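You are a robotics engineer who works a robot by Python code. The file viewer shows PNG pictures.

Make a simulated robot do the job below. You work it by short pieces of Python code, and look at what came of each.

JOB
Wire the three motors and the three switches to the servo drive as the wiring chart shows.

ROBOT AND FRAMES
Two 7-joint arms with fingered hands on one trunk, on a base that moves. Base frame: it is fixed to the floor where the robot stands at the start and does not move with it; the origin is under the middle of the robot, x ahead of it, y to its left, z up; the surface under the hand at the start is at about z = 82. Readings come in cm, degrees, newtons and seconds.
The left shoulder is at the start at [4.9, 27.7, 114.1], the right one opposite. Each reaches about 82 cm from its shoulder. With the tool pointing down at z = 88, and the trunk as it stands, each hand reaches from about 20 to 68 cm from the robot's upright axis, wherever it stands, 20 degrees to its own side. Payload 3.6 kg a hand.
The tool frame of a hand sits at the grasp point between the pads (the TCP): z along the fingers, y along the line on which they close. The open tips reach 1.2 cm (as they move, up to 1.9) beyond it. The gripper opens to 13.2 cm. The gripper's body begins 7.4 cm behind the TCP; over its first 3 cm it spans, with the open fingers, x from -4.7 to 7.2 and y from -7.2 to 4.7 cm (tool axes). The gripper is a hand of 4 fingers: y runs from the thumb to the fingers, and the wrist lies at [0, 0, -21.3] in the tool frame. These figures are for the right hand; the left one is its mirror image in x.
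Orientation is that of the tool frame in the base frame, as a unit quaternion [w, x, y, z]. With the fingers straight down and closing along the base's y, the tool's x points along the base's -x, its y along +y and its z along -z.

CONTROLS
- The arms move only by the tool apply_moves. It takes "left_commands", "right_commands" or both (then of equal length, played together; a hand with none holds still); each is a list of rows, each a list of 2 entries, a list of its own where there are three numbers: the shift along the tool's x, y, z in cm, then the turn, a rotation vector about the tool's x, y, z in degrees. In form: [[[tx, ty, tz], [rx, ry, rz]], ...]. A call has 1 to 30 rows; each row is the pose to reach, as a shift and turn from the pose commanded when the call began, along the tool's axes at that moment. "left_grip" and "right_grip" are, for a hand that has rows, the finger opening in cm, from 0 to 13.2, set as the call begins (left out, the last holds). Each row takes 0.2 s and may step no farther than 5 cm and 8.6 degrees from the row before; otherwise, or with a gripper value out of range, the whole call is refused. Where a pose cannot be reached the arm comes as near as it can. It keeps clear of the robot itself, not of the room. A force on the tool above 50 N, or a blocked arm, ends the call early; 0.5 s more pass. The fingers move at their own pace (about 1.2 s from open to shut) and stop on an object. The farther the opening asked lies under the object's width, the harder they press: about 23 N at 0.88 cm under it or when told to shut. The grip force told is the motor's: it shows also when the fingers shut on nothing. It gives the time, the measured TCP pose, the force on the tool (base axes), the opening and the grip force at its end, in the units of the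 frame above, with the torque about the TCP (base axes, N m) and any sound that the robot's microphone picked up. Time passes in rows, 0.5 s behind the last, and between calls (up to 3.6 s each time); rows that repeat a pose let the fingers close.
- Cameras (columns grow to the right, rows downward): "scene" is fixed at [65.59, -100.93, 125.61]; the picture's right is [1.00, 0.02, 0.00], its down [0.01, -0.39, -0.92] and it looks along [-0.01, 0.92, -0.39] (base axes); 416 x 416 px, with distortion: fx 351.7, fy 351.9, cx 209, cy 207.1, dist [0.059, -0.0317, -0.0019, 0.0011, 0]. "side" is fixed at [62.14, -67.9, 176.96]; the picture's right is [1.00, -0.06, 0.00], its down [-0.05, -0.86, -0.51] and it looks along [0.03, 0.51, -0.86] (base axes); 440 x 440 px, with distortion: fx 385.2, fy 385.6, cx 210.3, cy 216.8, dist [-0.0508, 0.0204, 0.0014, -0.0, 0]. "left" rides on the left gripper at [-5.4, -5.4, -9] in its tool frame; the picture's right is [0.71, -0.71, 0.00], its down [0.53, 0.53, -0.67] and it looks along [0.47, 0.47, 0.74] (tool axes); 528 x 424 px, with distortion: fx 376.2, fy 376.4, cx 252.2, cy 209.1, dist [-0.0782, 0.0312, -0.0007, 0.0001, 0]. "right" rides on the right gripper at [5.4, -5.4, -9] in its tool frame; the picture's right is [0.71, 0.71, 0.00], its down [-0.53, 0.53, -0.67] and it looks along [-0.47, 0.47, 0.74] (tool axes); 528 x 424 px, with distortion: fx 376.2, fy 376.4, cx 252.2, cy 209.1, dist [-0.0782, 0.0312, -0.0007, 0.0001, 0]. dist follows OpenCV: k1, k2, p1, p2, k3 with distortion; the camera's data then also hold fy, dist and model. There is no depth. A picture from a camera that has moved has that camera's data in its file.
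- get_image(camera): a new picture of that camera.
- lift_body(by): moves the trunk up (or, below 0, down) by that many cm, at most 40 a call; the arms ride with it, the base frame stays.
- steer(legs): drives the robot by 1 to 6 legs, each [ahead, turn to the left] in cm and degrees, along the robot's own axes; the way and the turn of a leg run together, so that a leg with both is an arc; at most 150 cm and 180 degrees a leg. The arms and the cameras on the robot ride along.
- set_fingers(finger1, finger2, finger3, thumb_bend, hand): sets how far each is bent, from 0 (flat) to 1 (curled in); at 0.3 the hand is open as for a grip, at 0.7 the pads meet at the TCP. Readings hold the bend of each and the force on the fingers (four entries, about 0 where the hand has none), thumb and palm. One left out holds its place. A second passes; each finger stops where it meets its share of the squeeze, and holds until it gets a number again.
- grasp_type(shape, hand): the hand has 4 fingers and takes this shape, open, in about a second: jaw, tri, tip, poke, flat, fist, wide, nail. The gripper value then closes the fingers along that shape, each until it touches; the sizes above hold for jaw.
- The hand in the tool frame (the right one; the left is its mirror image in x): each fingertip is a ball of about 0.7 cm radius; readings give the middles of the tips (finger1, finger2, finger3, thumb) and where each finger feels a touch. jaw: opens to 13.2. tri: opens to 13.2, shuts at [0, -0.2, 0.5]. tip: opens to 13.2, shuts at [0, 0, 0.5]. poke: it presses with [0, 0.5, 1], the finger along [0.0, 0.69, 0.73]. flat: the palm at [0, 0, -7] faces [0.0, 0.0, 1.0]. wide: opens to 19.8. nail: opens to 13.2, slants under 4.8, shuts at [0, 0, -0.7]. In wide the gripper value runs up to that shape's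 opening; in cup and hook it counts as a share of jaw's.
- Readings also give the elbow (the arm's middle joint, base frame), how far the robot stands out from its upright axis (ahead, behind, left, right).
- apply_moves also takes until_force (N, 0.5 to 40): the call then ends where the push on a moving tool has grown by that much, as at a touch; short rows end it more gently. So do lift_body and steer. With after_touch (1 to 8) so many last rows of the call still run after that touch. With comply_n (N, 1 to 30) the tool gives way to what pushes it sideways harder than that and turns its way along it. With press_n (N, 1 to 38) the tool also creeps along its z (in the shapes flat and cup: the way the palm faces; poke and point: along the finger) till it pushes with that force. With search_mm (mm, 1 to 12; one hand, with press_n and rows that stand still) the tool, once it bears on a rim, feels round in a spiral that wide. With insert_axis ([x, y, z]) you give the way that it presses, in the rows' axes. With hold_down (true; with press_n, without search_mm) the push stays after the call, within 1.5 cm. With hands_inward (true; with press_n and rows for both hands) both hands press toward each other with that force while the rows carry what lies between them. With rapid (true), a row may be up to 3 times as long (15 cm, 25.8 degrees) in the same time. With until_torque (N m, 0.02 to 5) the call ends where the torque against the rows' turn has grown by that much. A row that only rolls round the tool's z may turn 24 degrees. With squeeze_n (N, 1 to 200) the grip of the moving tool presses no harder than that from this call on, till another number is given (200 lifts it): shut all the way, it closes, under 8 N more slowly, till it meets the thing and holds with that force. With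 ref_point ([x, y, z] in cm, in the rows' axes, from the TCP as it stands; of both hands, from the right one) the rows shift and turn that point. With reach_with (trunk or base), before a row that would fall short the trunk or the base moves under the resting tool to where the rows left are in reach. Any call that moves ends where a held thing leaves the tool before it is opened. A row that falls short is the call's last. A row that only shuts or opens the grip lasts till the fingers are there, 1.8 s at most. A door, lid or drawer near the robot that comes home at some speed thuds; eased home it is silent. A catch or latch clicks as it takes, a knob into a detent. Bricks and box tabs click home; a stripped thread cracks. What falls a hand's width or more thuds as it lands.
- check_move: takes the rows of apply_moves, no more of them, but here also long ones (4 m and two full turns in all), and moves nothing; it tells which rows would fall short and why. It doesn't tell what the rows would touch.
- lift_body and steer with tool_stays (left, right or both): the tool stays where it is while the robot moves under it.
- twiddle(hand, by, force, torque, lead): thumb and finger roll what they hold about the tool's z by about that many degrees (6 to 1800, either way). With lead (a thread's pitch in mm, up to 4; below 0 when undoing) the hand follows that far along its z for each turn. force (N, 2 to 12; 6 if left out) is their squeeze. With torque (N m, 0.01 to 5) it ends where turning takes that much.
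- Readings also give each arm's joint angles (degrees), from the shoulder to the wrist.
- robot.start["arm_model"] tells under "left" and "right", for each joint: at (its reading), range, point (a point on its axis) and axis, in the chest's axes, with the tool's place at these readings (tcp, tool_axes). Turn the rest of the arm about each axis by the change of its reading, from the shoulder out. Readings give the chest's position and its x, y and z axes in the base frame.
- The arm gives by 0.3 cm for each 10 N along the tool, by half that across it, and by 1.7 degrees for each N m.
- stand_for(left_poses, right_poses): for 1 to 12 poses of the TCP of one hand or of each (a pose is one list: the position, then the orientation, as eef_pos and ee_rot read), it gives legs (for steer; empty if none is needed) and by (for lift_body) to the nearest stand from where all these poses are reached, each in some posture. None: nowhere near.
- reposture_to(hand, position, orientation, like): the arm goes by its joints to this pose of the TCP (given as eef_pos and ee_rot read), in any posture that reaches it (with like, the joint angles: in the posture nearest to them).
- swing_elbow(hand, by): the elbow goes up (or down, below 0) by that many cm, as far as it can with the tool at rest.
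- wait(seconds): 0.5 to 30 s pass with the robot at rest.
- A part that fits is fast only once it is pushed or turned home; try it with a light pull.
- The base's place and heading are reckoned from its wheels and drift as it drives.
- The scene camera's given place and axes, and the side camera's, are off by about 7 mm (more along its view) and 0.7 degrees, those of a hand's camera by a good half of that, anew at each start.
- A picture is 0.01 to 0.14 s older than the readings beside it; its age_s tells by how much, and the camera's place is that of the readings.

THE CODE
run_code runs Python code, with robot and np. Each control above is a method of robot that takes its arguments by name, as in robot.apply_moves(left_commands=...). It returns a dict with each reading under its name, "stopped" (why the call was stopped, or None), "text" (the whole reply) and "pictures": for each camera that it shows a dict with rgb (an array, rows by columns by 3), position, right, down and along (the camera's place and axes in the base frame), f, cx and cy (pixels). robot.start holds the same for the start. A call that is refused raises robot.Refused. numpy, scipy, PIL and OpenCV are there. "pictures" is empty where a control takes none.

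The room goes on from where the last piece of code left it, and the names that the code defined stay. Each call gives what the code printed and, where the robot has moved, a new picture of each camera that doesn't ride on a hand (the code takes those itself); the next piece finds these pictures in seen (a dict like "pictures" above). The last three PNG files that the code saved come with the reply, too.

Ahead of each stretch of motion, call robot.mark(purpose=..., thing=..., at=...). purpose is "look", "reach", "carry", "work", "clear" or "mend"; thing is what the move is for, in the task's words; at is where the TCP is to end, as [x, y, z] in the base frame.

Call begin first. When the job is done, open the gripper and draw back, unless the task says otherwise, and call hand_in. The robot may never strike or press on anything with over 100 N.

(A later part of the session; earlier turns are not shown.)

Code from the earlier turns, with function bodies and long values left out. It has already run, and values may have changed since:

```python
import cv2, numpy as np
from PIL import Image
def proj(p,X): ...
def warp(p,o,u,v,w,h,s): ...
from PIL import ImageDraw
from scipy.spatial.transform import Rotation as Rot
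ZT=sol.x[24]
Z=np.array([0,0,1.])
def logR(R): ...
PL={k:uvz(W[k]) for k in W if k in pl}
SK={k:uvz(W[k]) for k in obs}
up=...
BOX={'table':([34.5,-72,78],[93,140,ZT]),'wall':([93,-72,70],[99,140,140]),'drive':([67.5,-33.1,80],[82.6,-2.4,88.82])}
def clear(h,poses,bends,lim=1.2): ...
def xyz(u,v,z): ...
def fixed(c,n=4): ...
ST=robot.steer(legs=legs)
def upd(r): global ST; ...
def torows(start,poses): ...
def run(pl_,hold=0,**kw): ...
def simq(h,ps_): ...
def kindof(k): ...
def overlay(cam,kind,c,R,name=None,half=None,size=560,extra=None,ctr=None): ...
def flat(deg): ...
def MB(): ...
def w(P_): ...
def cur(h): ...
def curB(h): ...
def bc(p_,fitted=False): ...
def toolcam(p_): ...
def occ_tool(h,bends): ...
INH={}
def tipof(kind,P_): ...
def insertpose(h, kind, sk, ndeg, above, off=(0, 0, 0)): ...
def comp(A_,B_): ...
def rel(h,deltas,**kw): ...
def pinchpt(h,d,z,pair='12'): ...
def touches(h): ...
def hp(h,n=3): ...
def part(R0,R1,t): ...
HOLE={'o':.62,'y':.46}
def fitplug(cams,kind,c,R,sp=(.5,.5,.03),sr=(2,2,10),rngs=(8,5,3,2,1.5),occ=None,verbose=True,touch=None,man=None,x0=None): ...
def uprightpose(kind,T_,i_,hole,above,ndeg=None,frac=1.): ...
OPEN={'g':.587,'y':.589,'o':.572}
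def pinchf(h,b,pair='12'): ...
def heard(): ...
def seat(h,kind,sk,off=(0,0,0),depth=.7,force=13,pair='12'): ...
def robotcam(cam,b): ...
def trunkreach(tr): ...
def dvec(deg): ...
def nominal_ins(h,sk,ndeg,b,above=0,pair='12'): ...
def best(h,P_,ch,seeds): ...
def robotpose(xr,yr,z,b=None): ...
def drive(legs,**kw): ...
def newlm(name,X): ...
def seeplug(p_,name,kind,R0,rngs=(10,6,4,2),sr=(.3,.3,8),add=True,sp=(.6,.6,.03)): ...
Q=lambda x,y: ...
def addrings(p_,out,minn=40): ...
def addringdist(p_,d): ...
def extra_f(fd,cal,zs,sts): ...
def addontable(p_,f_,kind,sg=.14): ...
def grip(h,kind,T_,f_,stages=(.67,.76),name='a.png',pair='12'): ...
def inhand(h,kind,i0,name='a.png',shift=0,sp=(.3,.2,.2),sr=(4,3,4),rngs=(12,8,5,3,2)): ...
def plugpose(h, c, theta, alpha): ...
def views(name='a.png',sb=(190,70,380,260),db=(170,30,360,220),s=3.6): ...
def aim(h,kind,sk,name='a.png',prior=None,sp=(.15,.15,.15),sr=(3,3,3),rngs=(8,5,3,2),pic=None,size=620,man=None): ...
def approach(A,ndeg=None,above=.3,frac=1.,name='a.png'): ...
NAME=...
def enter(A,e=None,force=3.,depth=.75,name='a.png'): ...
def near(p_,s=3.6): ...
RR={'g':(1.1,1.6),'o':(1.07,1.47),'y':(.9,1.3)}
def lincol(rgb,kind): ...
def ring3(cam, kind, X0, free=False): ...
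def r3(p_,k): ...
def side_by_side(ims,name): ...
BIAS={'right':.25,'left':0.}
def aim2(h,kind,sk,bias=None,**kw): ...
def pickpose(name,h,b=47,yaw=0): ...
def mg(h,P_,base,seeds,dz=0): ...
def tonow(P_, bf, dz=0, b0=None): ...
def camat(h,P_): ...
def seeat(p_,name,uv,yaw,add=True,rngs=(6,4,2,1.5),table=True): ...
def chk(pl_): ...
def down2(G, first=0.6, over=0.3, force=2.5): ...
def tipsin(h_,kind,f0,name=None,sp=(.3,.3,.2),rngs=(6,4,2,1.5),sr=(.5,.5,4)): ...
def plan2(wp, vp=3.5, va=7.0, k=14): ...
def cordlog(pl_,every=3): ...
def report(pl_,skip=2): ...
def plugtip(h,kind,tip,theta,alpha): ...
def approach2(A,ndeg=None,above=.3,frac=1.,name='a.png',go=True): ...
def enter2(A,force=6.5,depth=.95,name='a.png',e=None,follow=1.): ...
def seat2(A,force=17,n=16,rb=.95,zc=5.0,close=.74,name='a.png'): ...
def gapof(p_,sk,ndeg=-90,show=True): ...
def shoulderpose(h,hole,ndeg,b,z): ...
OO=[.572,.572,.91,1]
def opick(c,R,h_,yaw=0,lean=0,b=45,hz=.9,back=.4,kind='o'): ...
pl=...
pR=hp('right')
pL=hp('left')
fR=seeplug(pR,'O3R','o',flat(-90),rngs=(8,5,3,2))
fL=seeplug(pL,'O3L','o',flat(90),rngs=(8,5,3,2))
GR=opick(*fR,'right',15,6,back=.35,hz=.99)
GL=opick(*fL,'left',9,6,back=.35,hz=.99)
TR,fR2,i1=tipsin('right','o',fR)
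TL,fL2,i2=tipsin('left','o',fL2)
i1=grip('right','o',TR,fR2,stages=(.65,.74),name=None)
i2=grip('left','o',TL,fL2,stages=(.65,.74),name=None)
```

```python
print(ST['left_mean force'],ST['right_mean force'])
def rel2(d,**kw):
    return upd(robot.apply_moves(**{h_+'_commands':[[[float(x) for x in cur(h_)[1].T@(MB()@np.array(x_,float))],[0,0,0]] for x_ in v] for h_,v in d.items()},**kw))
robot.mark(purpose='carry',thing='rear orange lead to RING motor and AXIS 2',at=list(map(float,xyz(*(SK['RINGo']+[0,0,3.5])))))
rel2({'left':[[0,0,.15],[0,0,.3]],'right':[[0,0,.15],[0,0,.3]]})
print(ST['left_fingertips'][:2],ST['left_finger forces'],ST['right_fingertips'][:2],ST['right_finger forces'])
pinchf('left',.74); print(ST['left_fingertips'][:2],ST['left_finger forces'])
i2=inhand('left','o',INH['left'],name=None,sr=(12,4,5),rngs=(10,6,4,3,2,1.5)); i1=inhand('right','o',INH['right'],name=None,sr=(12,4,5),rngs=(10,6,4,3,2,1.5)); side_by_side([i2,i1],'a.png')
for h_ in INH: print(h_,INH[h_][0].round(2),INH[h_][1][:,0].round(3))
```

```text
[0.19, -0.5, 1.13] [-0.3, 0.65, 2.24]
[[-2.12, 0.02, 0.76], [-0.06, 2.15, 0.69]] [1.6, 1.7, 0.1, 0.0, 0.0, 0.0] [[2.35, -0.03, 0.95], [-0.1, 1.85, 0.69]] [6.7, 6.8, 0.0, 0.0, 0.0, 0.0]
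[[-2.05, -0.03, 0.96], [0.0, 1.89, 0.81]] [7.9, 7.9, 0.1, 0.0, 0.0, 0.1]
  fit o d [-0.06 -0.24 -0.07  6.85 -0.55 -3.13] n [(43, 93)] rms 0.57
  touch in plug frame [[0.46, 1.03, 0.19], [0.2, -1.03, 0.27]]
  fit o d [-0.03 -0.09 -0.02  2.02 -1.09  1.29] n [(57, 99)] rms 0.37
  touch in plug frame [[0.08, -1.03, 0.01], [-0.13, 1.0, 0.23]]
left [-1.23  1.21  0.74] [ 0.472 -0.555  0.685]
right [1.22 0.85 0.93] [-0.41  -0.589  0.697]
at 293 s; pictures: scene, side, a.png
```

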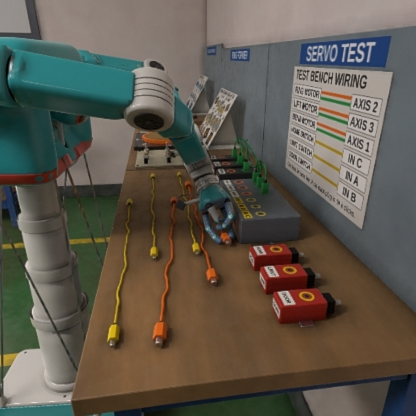

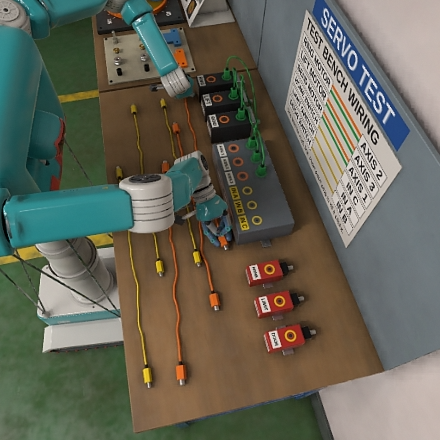

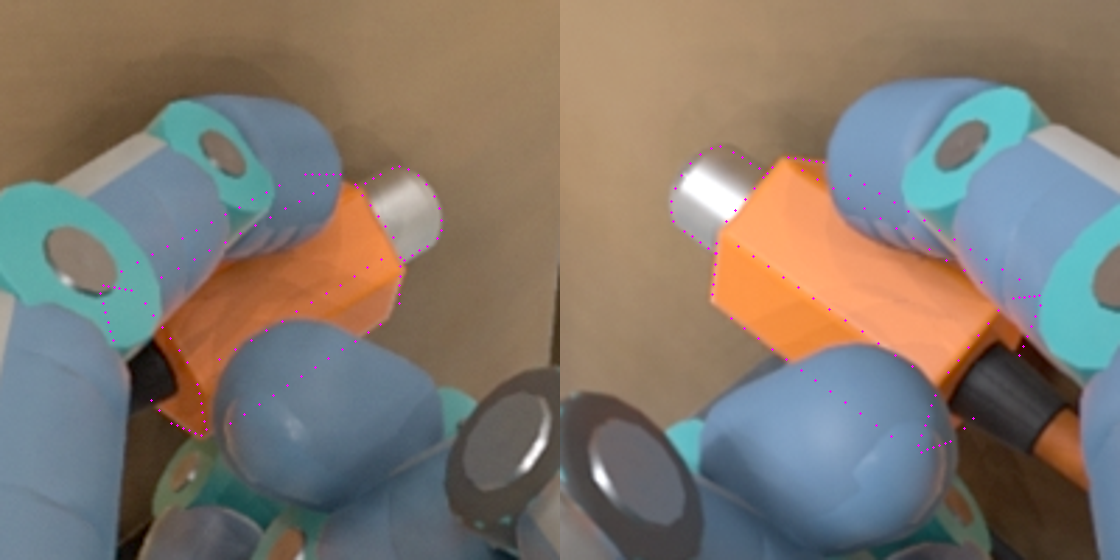

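```python
WL=[plugpose('left',[63.3,27.5,87.5],3,88),plugpose('left',[62.5,26,95],30,110),plugpose('left',[68,26,100],62,138),plugpose('left',[72.5,26,97.5],84,142),plugpose('left',[73.25,26,94.5],90,140),insertpose('left','o','RINGo',140,1.0)]
WR=[plugpose('right',[63,-29.3,87.5],3,-85),plugpose('right',[62.3,-24,95],30,-110),plugpose('right',[67.5,-15,100],62,-138),plugpose('right',[72.3,-10.6,97.5],84,-142),plugpose('right',[73.1,-10.2,94.5],90,-140),insertpose('right','o','A2o',-140,1.0)]
print([round(np.degrees(np.arctan2(*comp(curB(h_),INH[h_])[1][1::-1,0])),1) for h_ in ('left','right')])
pl=plan2({'left':WL,'right':WR}); report(pl,1); cordlog(pl); ok=chk(pl)
```

```text
[np.float64(83.1), np.float64(-82.0)]
left rows 20 end q [ 48.  83. -73.  96.  93. -15.  33.] err 0.00 margin 24 elbow min z 119 end [ 35.  45. 120.]
   clear {}
right rows 20 end q [ 75.  23. -83.  81.  39. -45.  95.] err 0.00 margin 22 elbow min z 114 end [ 46. -44. 114.]
   clear {('f2', 'drive'): 1.18}
   [64. 28. 84.] [ 64. -31.  84.] dist 53.9 angles [5. 8.] need 53.9
   [63. 27. 91.] [ 62. -27.  91.] dist 49.4 angles [14. 11.] need 49.4
   [62. 26. 94.] [ 62. -25.  94.] dist 46.8 angles [31. 30.] need 47.0
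   [64. 26. 97.] [ 63. -21.  97.] dist 43.8 angles [49. 48.] need 44.4
   [ 67.  26. 100.] [ 66. -17. 100.] dist 40.8 angles [66. 65.] need 42.2
   [71. 26. 99.] [ 70. -12.  99.] dist 37.3 angles [80. 80.] need 39.8
   [73. 26. 94.] [ 73. -10.  94.] dist 36.2 angles [90. 90.] need 39.6
   [73. 26. 92.] [ 73. -10.  92.] dist 36.2 angles [90. 90.] need 39.6
every row is in reach
at 293 s; pictures: scene, side
```

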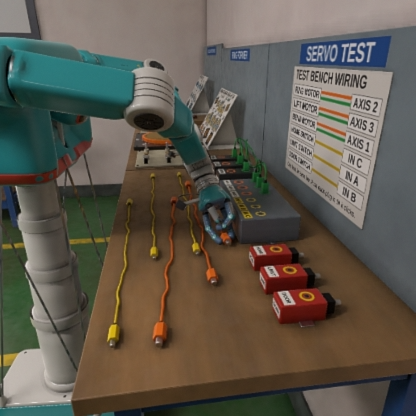

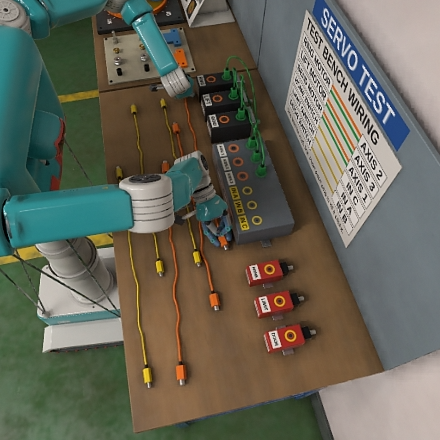

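```python
pinchf('right',.765); print(ST['right_fingertips'][:2],ST['right_finger forces'])
WR=[plugpose('right',[63,-29.8,87.5],3,-85),plugpose('right',[62.3,-27,95],30,-110),plugpose('right',[67.5,-17.5,100],62,-138),plugpose('right',[72.3,-11,97.5],84,-142),plugpose('right',[73.1,-10.2,94.5],90,-140),insertpose('right','o','A2o',-140,1.1)]
WL[-1]=insertpose('left','o','RINGo',140,1.1)
pl=plan2({'left':WL,'right':WR}); run(pl,hold=1); print(ST['stopped'],ST['left_finger forces'][:2],ST['right_finger forces'][:2],ST['left_contact_force'],ST['right_contact_force'])
AL=aim2('left','o','RINGo',sr=(12,6,6),sp=(.2,.2,.2),rngs=(12,8,5,3,2,1.5),name=None); AR=aim2('right','o','A2o',sr=(12,6,6),sp=(.2,.2,.2),rngs=(12,8,5,3,2,1.5),name=None)
side_by_side([AL['im'],AR['im']],'a.png')
views('b.png',sb=(170,70,330,230),db=(170,40,330,240),s=3.4)
```

```text
[[2.35, -0.03, 0.95], [-0.04, 1.57, 0.75]] [7.4, 7.3, 0.0, 0.1, 0.0, 0.0]
None [8.0, 8.0] [7.5, 7.6] [0.5, -0.3, 0.2] [0.0, -0.4, 0.0]
  fit o d [ 0.08 -0.01 -0.1  16.03 -5.63  1.17] n [(52, 91)] rms 0.52
  ring RINGo [0.1  0.16 0.  ] n 61 r 1.273 rms 0.012
  tip-hole [-0.15  0.22  0.86] by ring size [-0.12  0.23  0.84] axis [-0.082  0.067 -0.994] n [-0.56   0.822  0.101] ray [ 0.79  0.13 -0.6 ]
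  touch in plug frame [[0.28, 1.02, -0.16], [0.16, -0.79, 0.63]]
  ring3 [0.01 0.15 0.07] n 71 rms 0.006
  corrected tip-hole [-0.06  0.23  0.8 ]
  fit o d [ 0.02  0.01 -0.02 -1.19 -8.02 -2.71] n [(62, 103)] rms 0.45
  ring A2o [0.3 0.1 0. ] n 65 r 1.310 rms 0.016
  tip-hole [-0.66 -0.29  1.48] by ring size [-0.31 -0.33  1.22] axis [-0.135 -0.054 -0.989] n [-0.742 -0.656  0.137] ray [ 0.8  -0.07 -0.6 ]
  touch in plug frame [[0.05, -0.95, 0.02], [-0.09, 0.91, 0.33]]
  ring3 [-0.06  0.14  0.28] n 81 rms 0.008
  corrected tip-hole [-0.09 -0.35  1.05]
at 299 s; pictures: scene, side, a.png, b.png
```

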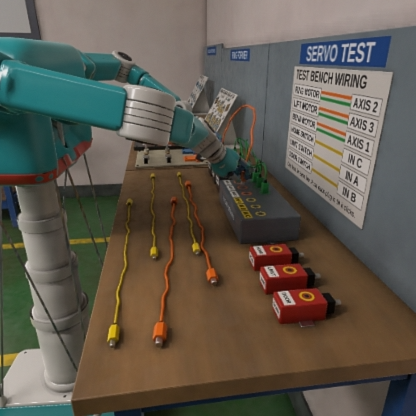

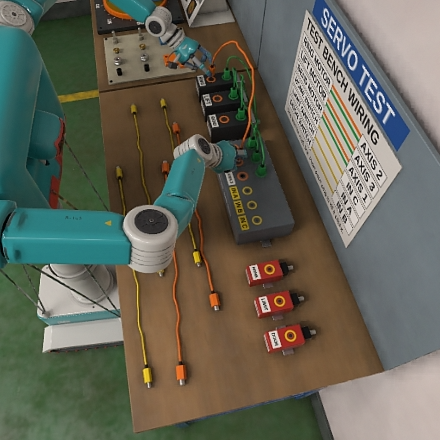

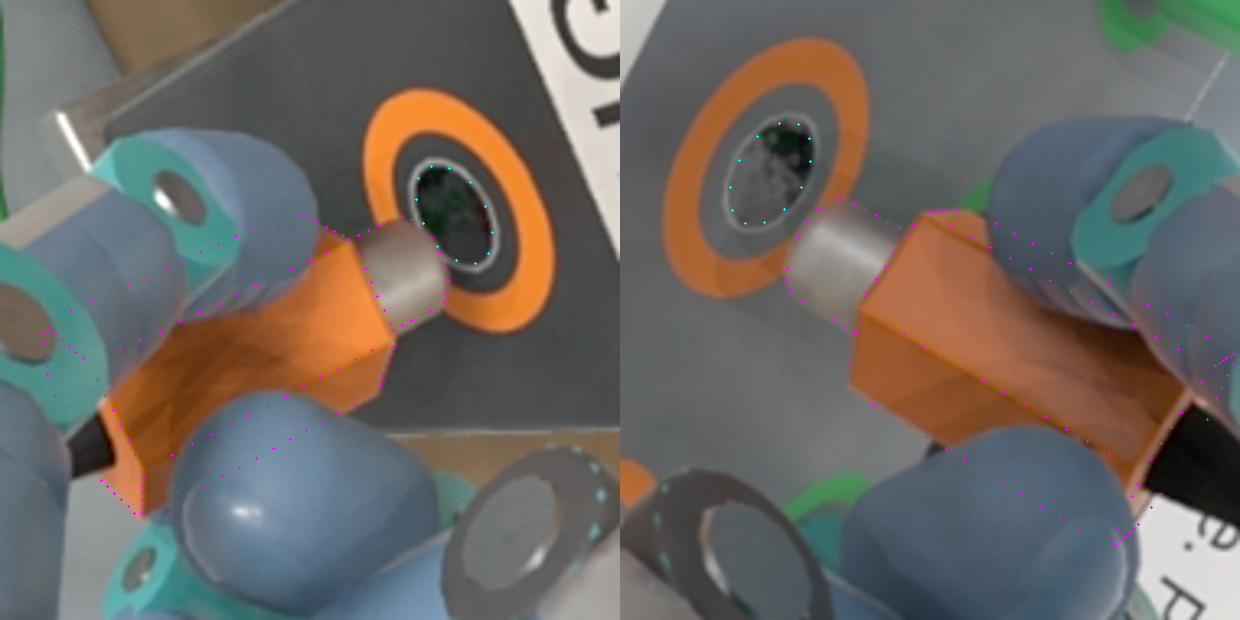

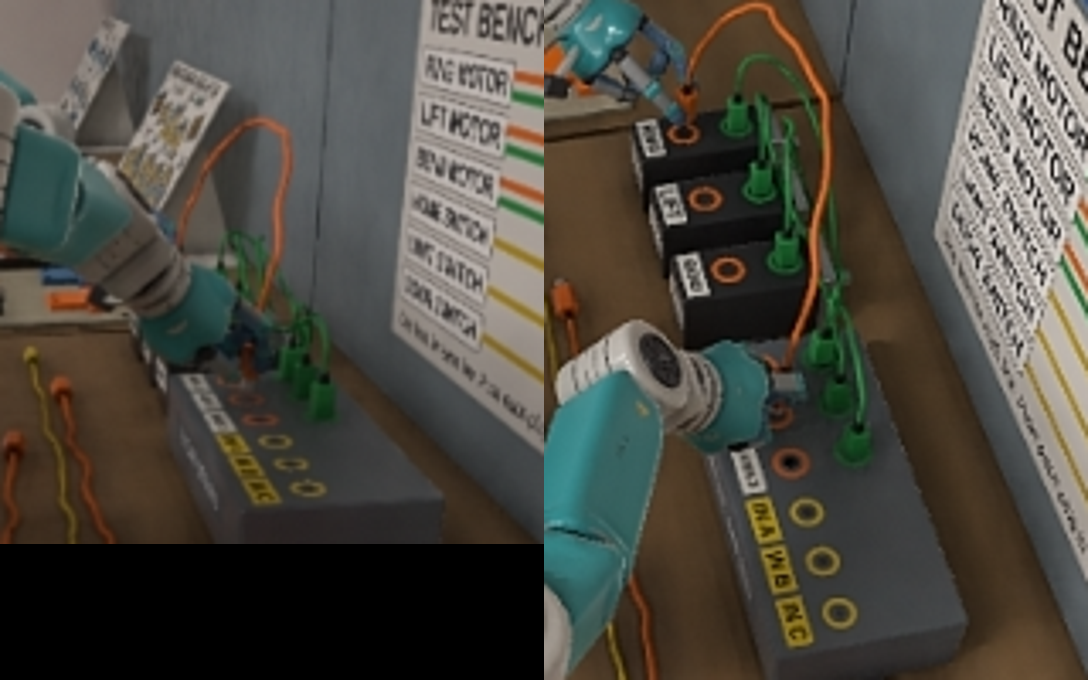

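```python
def sizeonly(A):
    h_=A['h']; t_=toolcam(A['p']); i_=fitplug([t_],A['kind'],*A['i'],sp=(.6,.6,.6),sr=(5,4,4),rngs=(3,2,1.5,1.5),occ=occ_tool(h_,ST[h_+'_bend']))
    tip=tipof(A['kind'],comp(A['T'],i_)); print(h_,'size-only tip-hole',(tip-A['hole']).round(2),'along ray',round((tip-A['tip'])@A['ray'],2),'axis',comp(A['T'],i_)[1][:,0].round(3)); return i_
sizeonly(AL); sizeonly(AR)
print(HOLE,RR)
```

```text
fit o d [ 0.03 -0.08 -0.03  0.11 -0.3   0.33] n [(54, 92)] rms 0.37
left size-only tip-hole [0.   0.25 0.76] along ray 0.07 axis [-0.089  0.068 -0.994]
  fit o d [ 0.04  0.05 -0.06 -0.32 -1.27 -0.71] n [(67, 103)] rms 0.33
right size-only tip-hole [-0.29 -0.34  1.17] along ray 0.02 axis [-0.159 -0.059 -0.985]
{'o': 0.62, 'y': 0.46} {'g': (1.1, 1.6), 'o': (1.07, 1.47), 'y': (0.9, 1.3)}
at 299 s; pictures: none, as the robot has not moved
```

```python
def upright2(A,above=.3,frac=1.,keep=0.):
    # least turn that stands the round plug upright (leaving `keep` degrees of its tilt), pin tip `above` the hole
    a=A['pw'][1][:,0]; ax=np.cross(a,-Z); an=np.arcsin(np.linalg.norm(ax)); an2=max(0,an*frac-np.radians(keep))
    R=Rot.from_rotvec(ax/max(np.linalg.norm(ax),1e-9)*an2).as_matrix()@A['T'][1]
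    return A['holec']+above*Z-R@tipof(A['kind'],A['i']),R
def approach3(As,above=.3,keep=1.,name='a.png',bias={}):
    args={}
    for A in As:
        h_=A['h']; INH[h_]=A['i']; goal=upright2(A,above,keep=keep); T_=A['T']
        cl={k:v for k,v in clear(h_,[w(goal),w(up(goal,-1))],ST[h_+'_bend'],.7).items() if A['sk'] not in k[1]}; print('  ',h_,'clear',cl,'tool z',goal[1][:,2].round(2))
        if [1 for k,v in cl.items() if v<0 and not k[1].startswith('cord')]: print('  not moved'); return As
        ps_=[(T_[0]+(goal[0]-T_[0])*t,part(T_[1],goal[1],t)) for t in (.2,.5,.8,1,1,1)]; args[h_+'_commands']=torows(T_,ps_)
    robot.mark(purpose='work',thing='plugs into '+' and '.join(NAME[A['sk']] for A in As),at=list(map(float,xyz(*(goal[0]-[0,0,1.5])))))
    upd(robot.apply_moves(**args)); print('  ',ST['stopped'],[ST[A['h']+'_contact_force'] for A in As])
    out=[aim2(A['h'],A['kind'],A['sk'],sp=(.08,.08,.08),sr=(4,2.5,2.5),rngs=(6,4,3,2,1.5),name=None,bias=bias.get(A['h'])) for A in As]
    side_by_side([A['im'] for A in out],name); return out
BIAS['right']=.22
AL=aim2('left','o','RINGo',pic=AL['p'],prior=AL['i'],sr=(4,4,4),rngs=(3,2,1.5),name=None); AR=aim2('right','o','A2o',pic=AR['p'],prior=AR['i'],sr=(4,4,4),rngs=(3,2,1.5),name=None)
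AL,AR=approach3([AL,AR])
```

```text
fit o d [ 0.01 -0.01 -0.01  0.45 -0.22  0.02] n [(54, 92)] rms 0.39
  ring RINGo [0.1  0.16 0.  ] n 61 r 1.273 rms 0.012
  tip-hole [-0.14  0.23  0.86] by ring size [-0.11  0.23  0.84] axis [-0.084  0.07  -0.994] n [-0.553  0.826  0.105] ray [ 0.79  0.13 -0.6 ]
  touch in plug frame [[0.27, 1.03, -0.16], [0.16, -0.77, 0.65]]
  ring3 [0.01 0.15 0.07] n 71 rms 0.006
  corrected tip-hole [-0.05  0.24  0.79]
  fit o d [ 0.02  0.02 -0.03 -0.27 -0.89 -0.19] n [(65, 103)] rms 0.33
  ring A2o [0.3 0.1 0. ] n 65 r 1.310 rms 0.016
  tip-hole [-0.66 -0.31  1.46] by ring size [-0.31 -0.34  1.2 ] axis [-0.148 -0.062 -0.987] n [-0.737 -0.659  0.152] ray [ 0.8  -0.07 -0.6 ]
  touch in plug frame [[0.03, -0.96, 0.05], [-0.1, 0.89, 0.36]]
  ring3 [-0.06  0.14  0.28] n 81 rms 0.008
  corrected tip-hole [-0.12 -0.36  1.05]
   left clear {} tool z [ 0.67 -0.41 -0.62]
   right clear {} tool z [ 0.71  0.39 -0.59]
   None [[-0.6, -0.4, 0.3], [0.1, 0.9, 0.0]]
  fit o d [-0.01  0.01  0.01  0.32  0.24  0.38] n [(53, 94)] rms 0.43
  ring RINGo [0.08 0.21 0.  ] n 60 r 1.273 rms 0.015
  tip-hole [-0.17 -0.07  0.37] by ring size [-0.14 -0.07  0.36] axis [-0.015  0.002 -1.   ] n [-0.551  0.834  0.01 ] ray [ 0.85  0.12 -0.52]
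  touch in plug frame [[0.33, 1.04, -0.07], [0.26, -0.75, 0.59]]
  ring3 [-0.06  0.19  0.08] n 64 rms 0.006
  corrected tip-hole [-0.04 -0.05  0.29]
  fit o d [ 0.01  0.02 -0.01  0.44 -0.26  0.19] n [(61, 103)] rms 0.39
  ring A2o [0.25 0.08 0.  ] n 59 r 1.287 rms 0.009
  tip-hole [-0.47  0.01  0.4 ] by ring size [-0.32 -0.    0.33] axis [-0.017 -0.009 -1.   ] n [-0.752 -0.658  0.019] ray [ 0.89 -0.08 -0.45]
  touch in plug frame [[0.11, -1.01, 0.01], [-0.11, 0.95, 0.36]]
  ring3 [0.03 0.1  0.11] n 64 rms 0.005
  corrected tip-hole [-0.05 -0.03  0.19]
at 301 s; pictures: scene, side, a.png
```

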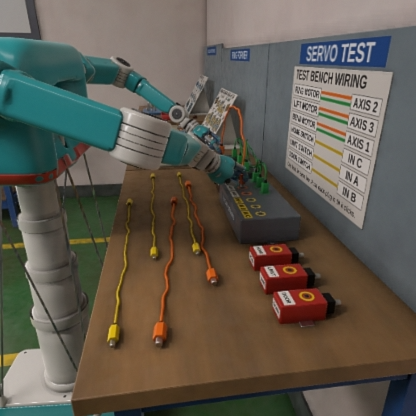

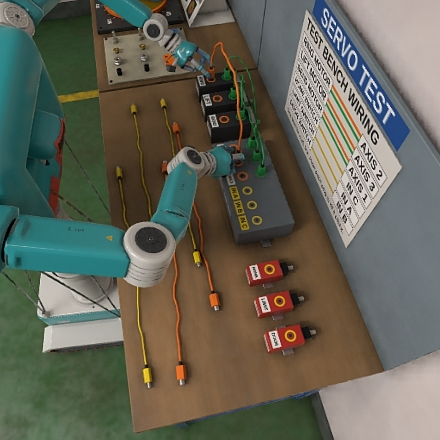

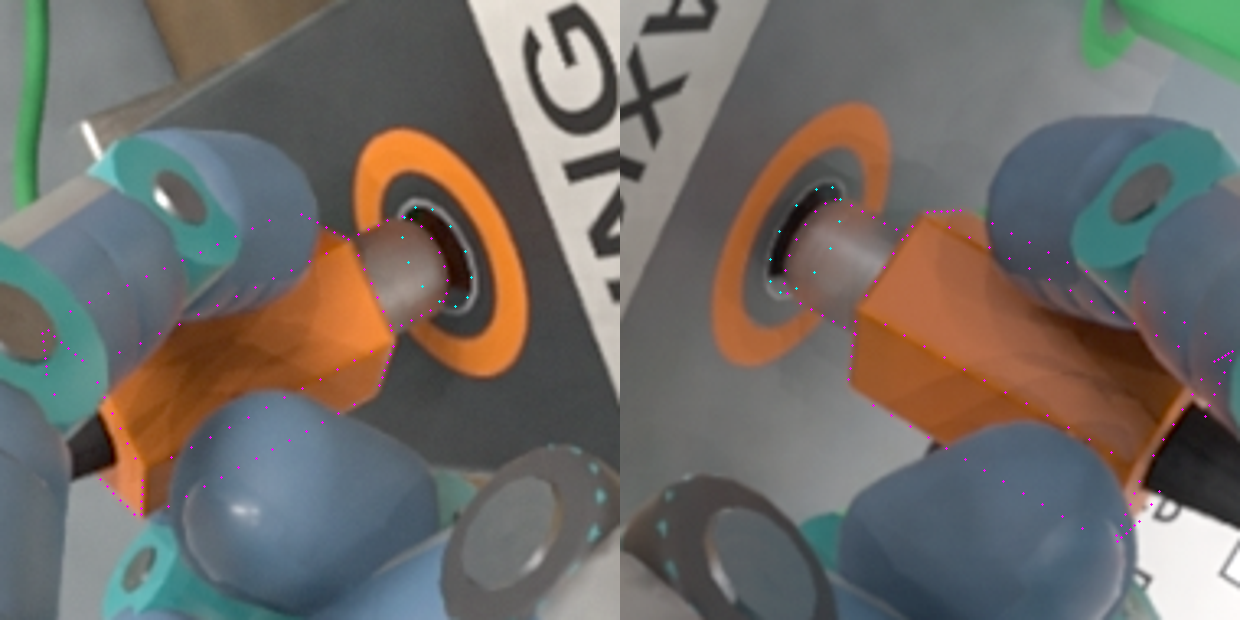

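```python
AL=enter2(AL,force=5.5)
```

```text
stop  of 13 F [-0.1, 0.7, 4.6] ff [7.2, 8.0] went -0.96 gap was 0.29 []
  fit o d [-0.07 -0.05 -0.02  1.43 -0.36  2.24] n [(49, 94)] rms 0.51
  ring RINGo [-0.01  0.15  0.  ] n 45 r 1.254 rms 0.012
  tip-hole [-0.14 -0.13 -0.5 ] by ring size [-0.29 -0.15 -0.42] axis [-0.047 -0.017 -0.999] n [-0.53   0.848  0.011] ray [ 0.88  0.12 -0.47]
  touch in plug frame [[0.4, 0.9, -0.13], [0.26, -0.72, 0.66]]
  ring3 [-0.09  0.13  0.05] n 51 rms 0.005
  corrected tip-hole [-0.06 -0.12 -0.55]
at 303 s; pictures: scene, side, a.png
```

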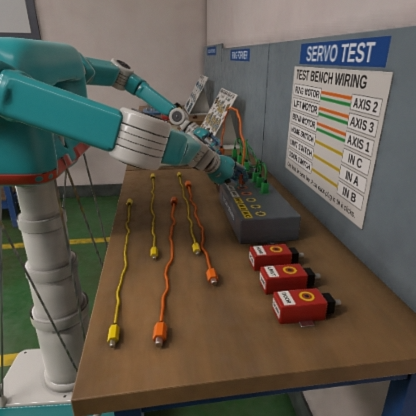

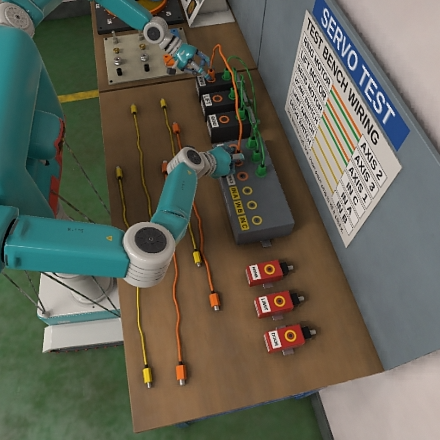

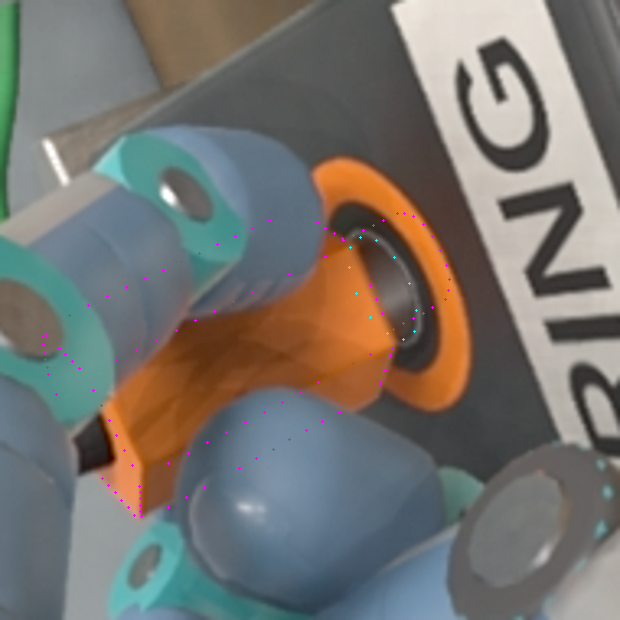

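```python
AR=aim2('right','o','A2o',prior=AR['i'],sp=(.06,.06,.06),sr=(2,1.5,1.5),rngs=(3,2,1.5),name=None)
AR=enter2(AR,force=5.5)
```

```text
fit o d [-0.   -0.01  0.01 -0.11  0.02  0.24] n [(58, 104)] rms 0.36
  ring A2o [0.26 0.09 0.  ] n 60 r 1.288 rms 0.013
  tip-hole [-0.52 -0.03  0.42] by ring size [-0.36 -0.04  0.34] axis [-0.014 -0.012 -1.   ] n [-0.751 -0.66   0.018] ray [ 0.89 -0.07 -0.45]
  touch in plug frame [[0.16, -0.97, -0.07], [-0.09, 0.84, 0.38]]
  ring3 [0.03 0.11 0.12] n 64 rms 0.005
  corrected tip-hole [-0.1  -0.06  0.21]
  stop stopped in row 12 (r of 12 F [-0.2, 1.0, 3.0] ff [7.2, 7.5] went -0.82 gap was 0.21 []
  fit o d [-0.1   0.01  0.03 -0.55  2.09  0.32] n [(57, 102)] rms 0.47
  ring A2o [0.42 0.19 0.  ] n 51 r 1.304 rms 0.013
  tip-hole [-0.57  0.09 -0.3 ] by ring size [-0.25  0.06 -0.43] axis [ 0.017  0.011 -1.   ] n [-0.745 -0.666 -0.02 ] ray [ 0.92 -0.08 -0.39]
  touch in plug frame [[0.23, -0.92, 0.0], [0.03, 0.84, 0.29]]
  ring3 [-0.03  0.24  0.19] n 60 rms 0.007
  corrected tip-hole [ 0.08  0.03 -0.57]
at 306 s; pictures: scene, side, a.png
```

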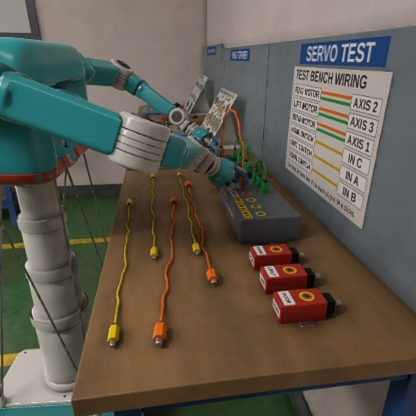

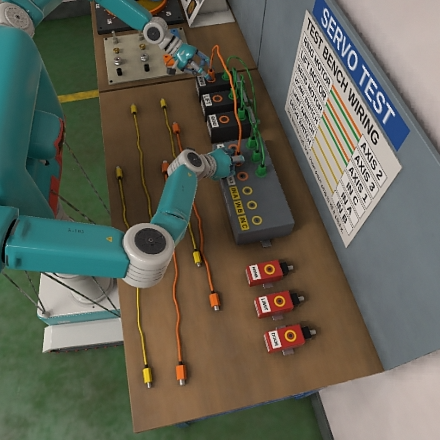

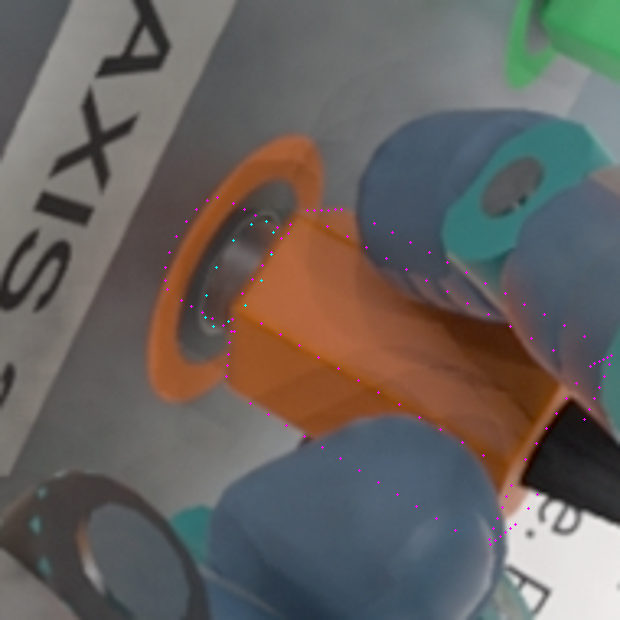

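```python
def toshoulder(As,b=47,zc=5.05,close=.74):
    args={}
    for A in As: pinchf(A['h'],OPEN[A['kind']])
    for A in As:
        h_=A['h']; T_=A['T']; depth=float(np.clip(-A['e'][2],.4,.8)); zt=T_[1][:,2]; s_=T_[1]@(np.array([1 if h_=='right' else -1,-1,0])/2**.5)
        n_=np.cross(s_,Z); n_=n_*np.sign(-n_@zt); nd=np.degrees(np.arctan2(n_[1],n_[0]))
        P_=shoulderpose(h_,A['hole'],nd,b,zc-depth); pp=pinchpt(h_,.95,.7); p0=T_[0]+T_[1]@pp; p1=P_[0]+P_[1]@pp; dl=p1-p0
        print('  ',h_,'ndeg %.0f'%nd,'shift',dl.round(2),'turn %.1f'%np.degrees(np.linalg.norm(logR(P_[1]@T_[1].T))))
        ps_=[]
        for f_,t in (([0,0,.2],0),([.2,.2,.55],.15),([.65,.65,.88],.6),([1,1,1],1)):
            R=part(T_[1],P_[1],t); ps_.append((p0+dl*f_-R@pp,R))
        args[h_+'_commands']=torows(T_,ps_)
    upd(robot.apply_moves(**args))
    out={}
    for A in As:
        h_=A['h']; pinchf(h_,close); print('  ',h_,'closed',ST[h_+'_fingertips'][:2],ST[h_+'_finger forces'][:4],ST[h_+'_mean force'],heard())
    return {A['h']:hp(A['h'],1) for A in As}
def presshome(h_,force=17,n=16):
    tp=np.array(ST[h_+'_fingertips']); z0=curB(h_)[0][2]
    if np.abs(tp[:2,:2]).max()>1.75: print('  fingers not closed on the boot'); return None
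    rel(h_,[[0,0,-.15*i] for i in range(1,n+1)],until_force=force)
    print('  ',h_,'stop',(ST['stopped'] or '')[:20],'F',ST[h_+'_contact_force'],'ff',ST[h_+'_finger forces'][:4],'tips',ST[h_+'_fingertips'][:2],'went',round(curB(h_)[0][2]-z0,2),heard())
    return hp(h_,1)
AL=aim2('left','o','RINGo',prior=AL['i'],sp=(.06,.06,.06),sr=(2,1.5,1.5),rngs=(3,2,1.5),name=None)
pa=toshoulder([AL,AR]); side_by_side([near(pa['left'],3),near(pa['right'],3)],'a.png')
```

```text
fit o d [ 0.02  0.02 -0.    0.31  0.49 -0.2 ] n [(51, 94)] rms 0.40
  ring RINGo [0.24 0.34 0.  ] n 44 r 1.271 rms 0.013
  tip-hole [-0.31 -0.17 -0.43] by ring size [-0.3  -0.17 -0.44] axis [-0.037 -0.022 -0.999] n [-0.527  0.85   0.   ] ray [ 0.88  0.12 -0.47]
  touch in plug frame [[0.36, 0.98, -0.15], [0.24, -0.76, 0.62]]
  ring3 [-0.01  0.3   0.14] n 51 rms 0.006
  corrected tip-hole [-0.06 -0.13 -0.57]
   left ndeg 146 shift [ 0.48 -0.31  3.01] turn 6.2
   right ndeg -145 shift [0.45 0.49 2.65] turn 11.3
   left closed [[-1.19, -0.12, 0.65], [0.05, 1.27, 0.63]] [3.9, 3.2, 0.0, 0.0] [0.14, -0.26, 0.39] []
   right closed [[1.2, -0.03, 0.59], [-0.03, 1.31, 0.53]] [3.8, 3.4, 0.0, 0.0] [-0.02, 0.25, 0.45] []
at 313 s; pictures: scene, side, a.png
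```

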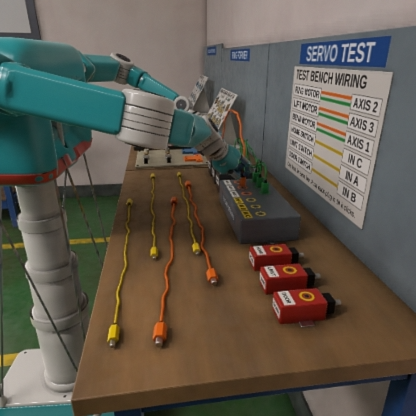

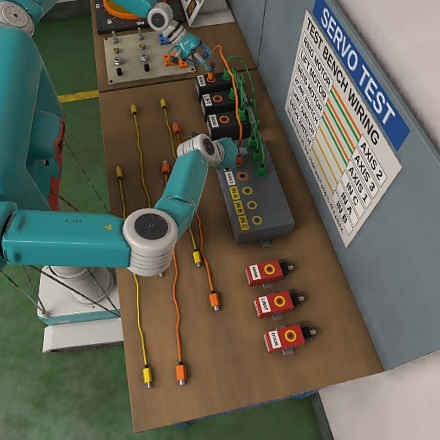

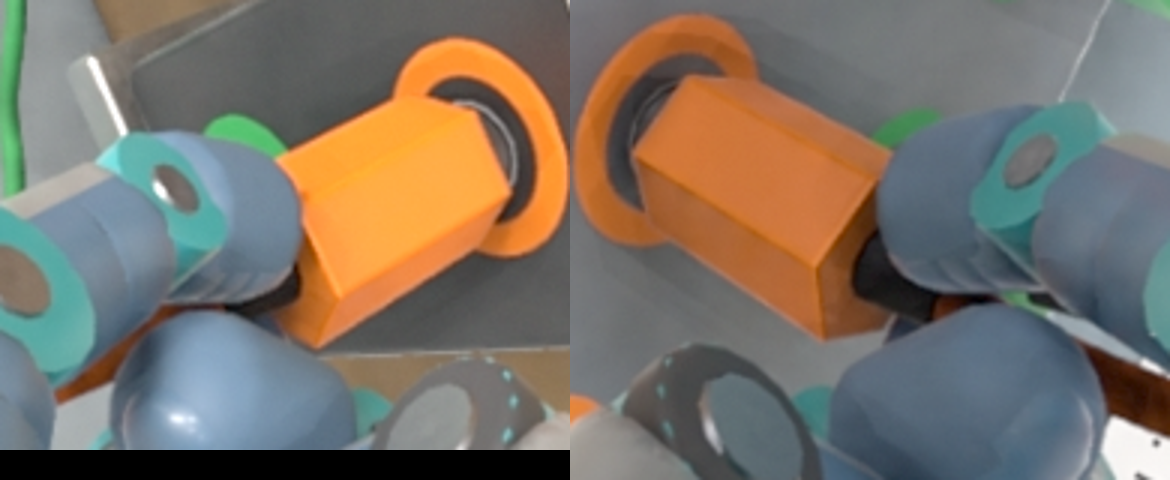

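```python
pbL=presshome('left'); pbR=presshome('right')
side_by_side([near(pbL,3),near(pbR,3)],'a.png')
```

```text
left stop stopped in row 15 (l F [-2.7, -1.5, 5.1] ff [8.5, 4.2, 0.0, 0.0] tips [[-1.12, 0.02, 0.59], [0.05, 1.27, 0.63]] went -0.56 ['heard: snap']
   right stop stopped in row 16 (r F [-1.5, -0.4, 5.3] ff [9.2, 5.5, 0.1, 0.0] tips [[1.04, 0.01, 0.53], [-0.03, 1.31, 0.53]] went -0.83 ['heard: snap']
at 320 s; pictures: scene, side, a.png
```

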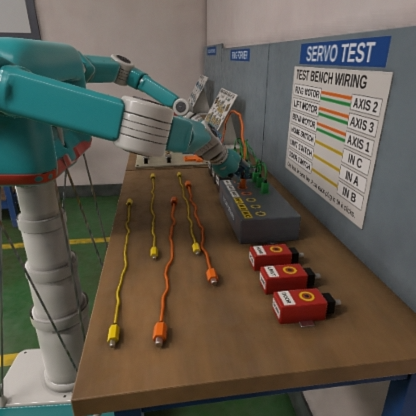

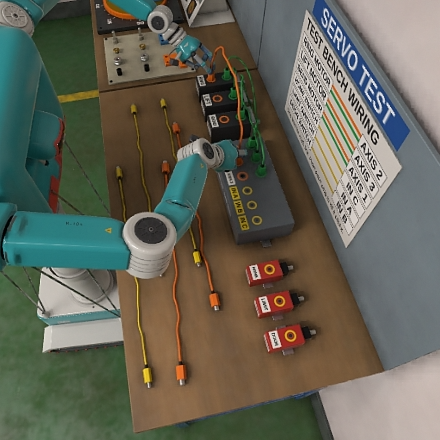

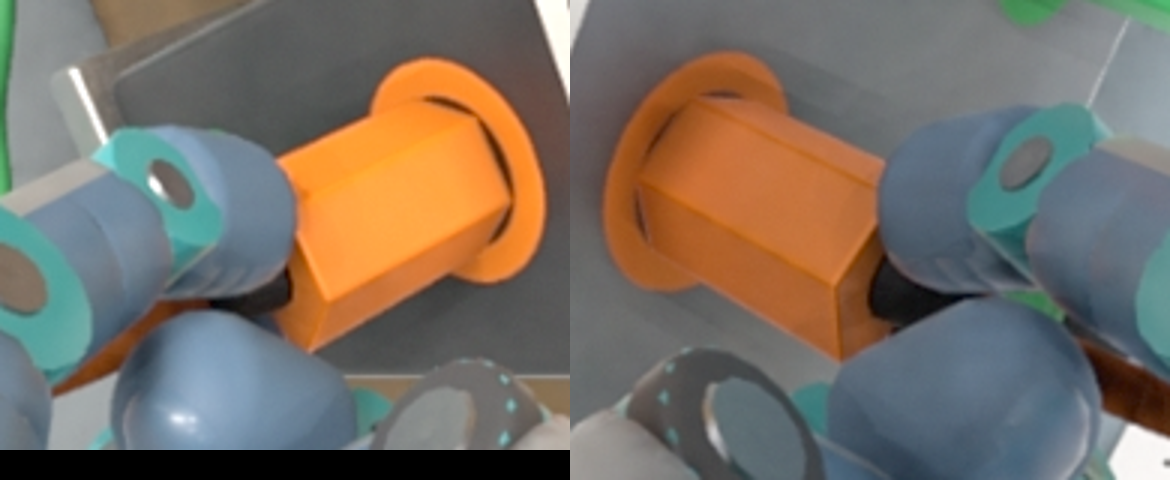

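```python
def addplug(sk):
    c=SK[sk]; r=1.1 if kindof(sk)=='o' else .9; BOX['plug'+sk]=([c[0]-r,c[1]-r,c[2]],[c[0]+r,c[1]+r,c[2]+3.0]); BOX['cord'+sk]=([c[0]-.3,c[1]-.3,c[2]],[c[0]+.3,c[1]+.3,c[2]+8])
addplug('RINGo'); addplug('A2o')
sdv=fixed('side',10); scv=fixed('scene',10)
def top(cam,u0,v0,wv,hu,s,z=None):
    im=warp(cam,[u0,v0,ZT+.3 if z is None else z],[0,-1,0],[1,0,0],wv,hu,s)[::-1]
    im=Image.fromarray(np.clip((im/255.)**.75*255*1.15,0,255).astype(np.uint8)); d=ImageDraw.Draw(im)
    st=2 if s>15 else 5
    for u in range(int(np.ceil(u0/st))*st,int(u0+hu)+1,st): y=(u0+hu-u)*s; d.line([0,y,8,y],fill='white'); d.text((10,y-5),str(u),fill='white')
    for v in range(int(v0//st)*st,int(v0-wv),-st): x=(v0-v)*s; d.line([x,0,x,8],fill='white'); d.text((x+2,8),str(v),fill='white')
    return im
side_by_side([top(sdv,50,22,20,14,28),top(sdv,50,-26,26,14,28)],'a.png')
for h_,nm,dg in [('left','O2L',90),('right','O2R',-90)]:
    G_=opick(PL[nm],flat(dg),h_,0,0)
    for d in ([0,0,7],[2,0,6],[3,0,5],[0,-2*np.sign(dg),5],[2,2*np.sign(dg),7]): print(nm,d,proj(camat(h_,(G_[0]+d,G_[1])),PL[nm])[0].round(0),end='; ')
    print()
```

```text
O2L [0, 0, 7] [103. 113.]; O2L [2, 0, 6] [103.  75.]; O2L [3, 0, 5] [109.  56.]; O2L [0, np.int64(-2), 5] [167. 112.]; O2L [2, np.int64(2), 7] [43. 84.]; 
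O2R [0, 0, 7] [419. 107.]; O2R [2, 0, 6] [422.  66.]; O2R [3, 0, 5] [417.  45.]; O2R [0, np.int64(2), 5] [352. 106.]; O2R [2, np.int64(-2), 7] [486.  75.];
at 320 s; pictures: a.png
```

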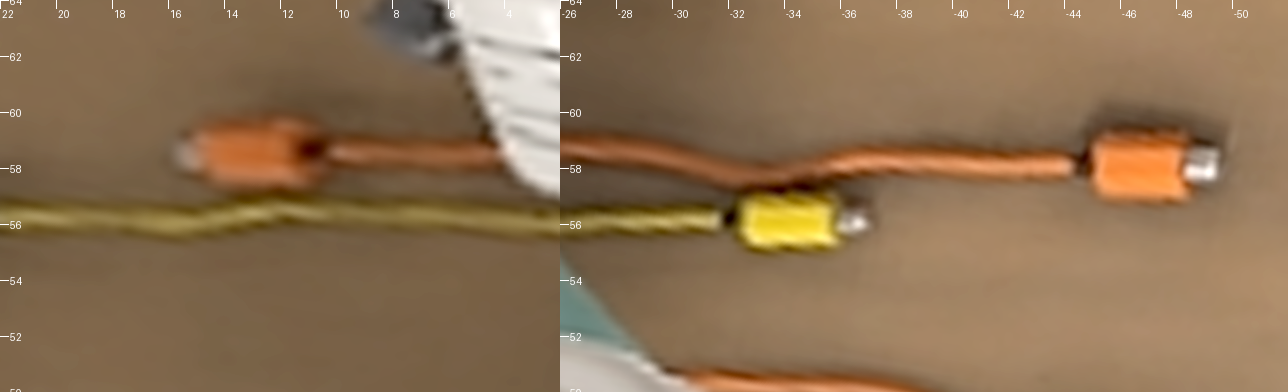

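```python
def backoff(h_,d=3.,z=1.5):
    T_=curB(h_); zt=T_[1][:,2]*[1,1,0]; zt/=np.linalg.norm(zt); return T_[0]-d*zt+[0,0,z],T_[1]
GR=opick(PL['O2R'],flat(-90),'right',0,0,hz=.97); GL=opick(PL['O2L'],flat(90),'left',0,-8,hz=1.05)
print(clear('left',[w(GL)],OO,1.0),clear('right',[w(GR)],OO,1.0))
bL=backoff('left'); bR=backoff('right')
WL=[bL,(np.array([63,26,98.]),part(bL[1],GL[1],.2)),(np.array([59,17,96.]),part(bL[1],GL[1],.8)),(GL[0]+[0,.5,5.5],GL[1]),up(GL,1.9)]
WR=[bR,(np.array([63,-20,98.]),part(bR[1],GR[1],.2)),(np.array([58.5,-38,96.]),part(bR[1],GR[1],.8)),(GR[0]+[0,1.,5.5],GR[1]),up(GR,1.9)]
pl=plan2({'left':WL,'right':WR},vp=4,va=8); 
for h_ in pl: simq(h_,pl[h_]); print(clear(h_,pl[h_][2:],OO,1.5))
ok=chk(pl)
```

```text
{('f2tip', 'table'): -0.02, ('f2', 'table'): 0.09, ('f1tip', 'table'): 0.57, ('f1', 'table'): 0.8} {('f1tip', 'table'): 0.19, ('f2tip', 'table'): 0.19, ('f1', 'table'): 0.37, ('f2', 'table'): 0.37}
left rows 19 end q [  85.   29. -111.   84.   88.  -97.   29.] err 0.00 margin 15 elbow min z 120 end [ 52.  19. 120.]
{}
right rows 19 end q [  84.   37. -112.   88.   71.  -90.   23.] err 0.00 margin 22 elbow min z 114 end [ 45. -50. 121.]
{}
every row is in reach
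at 320 s; pictures: scene, side
```

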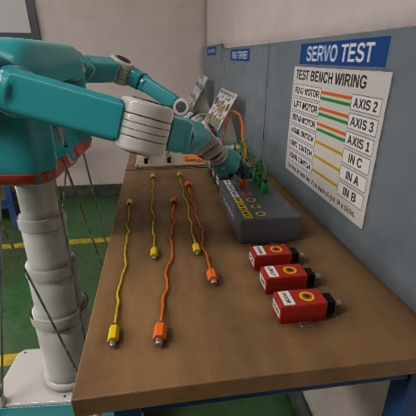

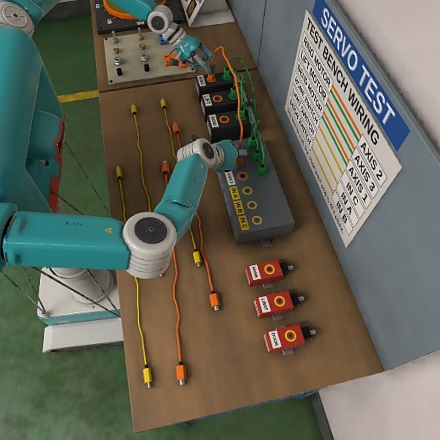

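```python
OPEN['o']=.567
robot.mark(purpose='clear',thing='orange plugs in RING motor and AXIS 2',at=list(map(float,xyz(*bR[0]))))
pinchf('left',OPEN['o']); pinchf('right',OPEN['o'])
robot.mark(purpose='reach',thing='both plugs of the second orange lead',at=list(map(float,xyz(*GR[0]))))
pl=plan2({'left':WL,'right':WR},vp=4,va=8); run(pl,hold=1); print(ST['stopped'],ST['left_fingertips'][:2],ST['right_fingertips'][:2])
pR=hp('right'); pL=hp('left')
fR=seeplug(pR,'O2R','o',flat(-90),rngs=(8,5,3,2)); fL=seeplug(pL,'O2L','o',flat(90),rngs=(8,5,3,2)); print(PL['O2R'],PL['O2L'])
side_by_side([overlay(bc(pL),'o',*fL,size=560,half=130),overlay(bc(pR),'o',*fR,size=560)],'a.png')
```

```text
None [[-2.95, -0.04, 0.49], [0.01, 2.98, 0.5]] [[2.95, 0.05, 0.45], [-0.02, 3.02, 0.51]]
  fit o d [-0.27 -0.1  -0.    0.03  0.06 -0.13] n [(54, 66)] rms 0.40
   O2R [ 57.96 -46.62  82.99] yaw -90.1
  fit o d [ 0.07 -0.06 -0.01 -0.02  0.1  -0.85] n [(64, 71)] rms 0.48
   O2L [58.54 12.36 82.98] yaw 89.1
[ 58.0593347  -46.88831839  83.02759267] [58.47965406 12.29225155 83.08193412]
at 328 s; pictures: scene, side, a.png
```

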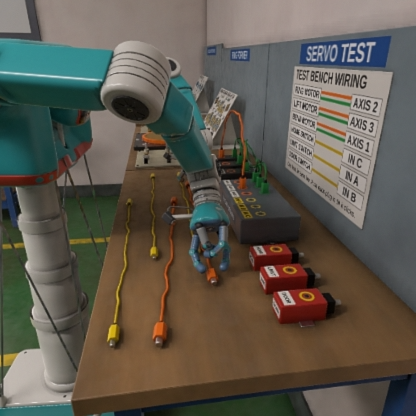

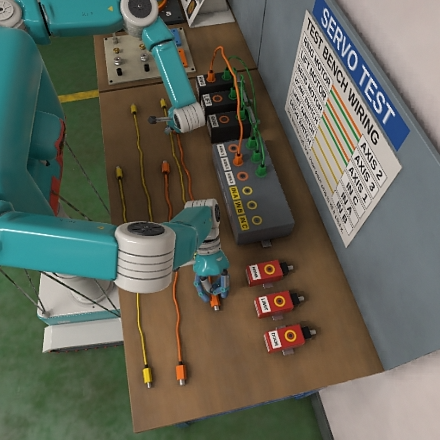

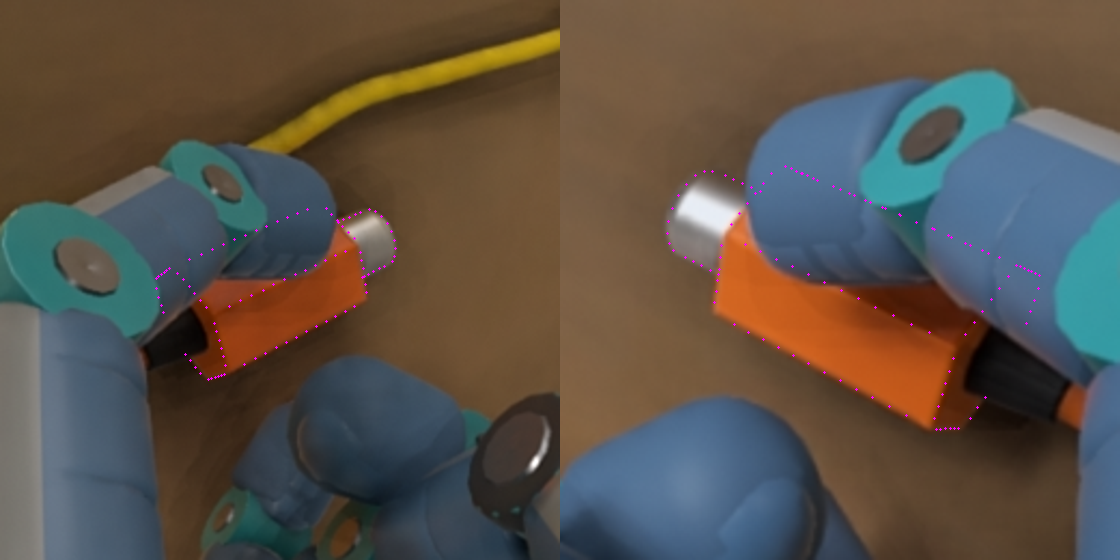

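```python
GR=opick(*fR,'right',0,0,back=.5,hz=.92); GL=opick(*fL,'left',0,-8,back=.5,hz=.95)
down2({'right':GR,'left':GL},over=0.,first=.5)
TR,fR2,i1=tipsin('right','o',fR); TL,fL2,i2=tipsin('left','o',fL); side_by_side([i2,i1],'a.png'); print(touches('right'),touches('left'))
```

```text
None
right left to go [ 0.02 -0.02  0.03] ff [0.1, 0.0, 0.0, 0.1] F [0.5, -0.9, 0.4]
left left to go [ 0.17 -0.1  -0.1 ] ff [0.0, 0.1, 0.1, 0.0] F [-0.1, 0.9, 0.3]
  fit o d [ 0.05  0.01 -0.08 -0.15  0.05 -0.22] n [(75, 95)] rms 0.38
right tips in plug frame [[-0.76, -2.08, 0.05], [-0.73, 2.12, 0.01]] plug [ 57.97 -46.67  82.91]
  fit o d [ 0.16  0.04 -0.08 -0.02  0.03 -0.07] n [(95, 99)] rms 0.38
left tips in plug frame [[-0.67, 2.22, 0.52], [-0.7, -1.96, -0.11]] plug [58.5  12.52 82.9 ]
None None
at 330 s; pictures: scene, side, a.png
```

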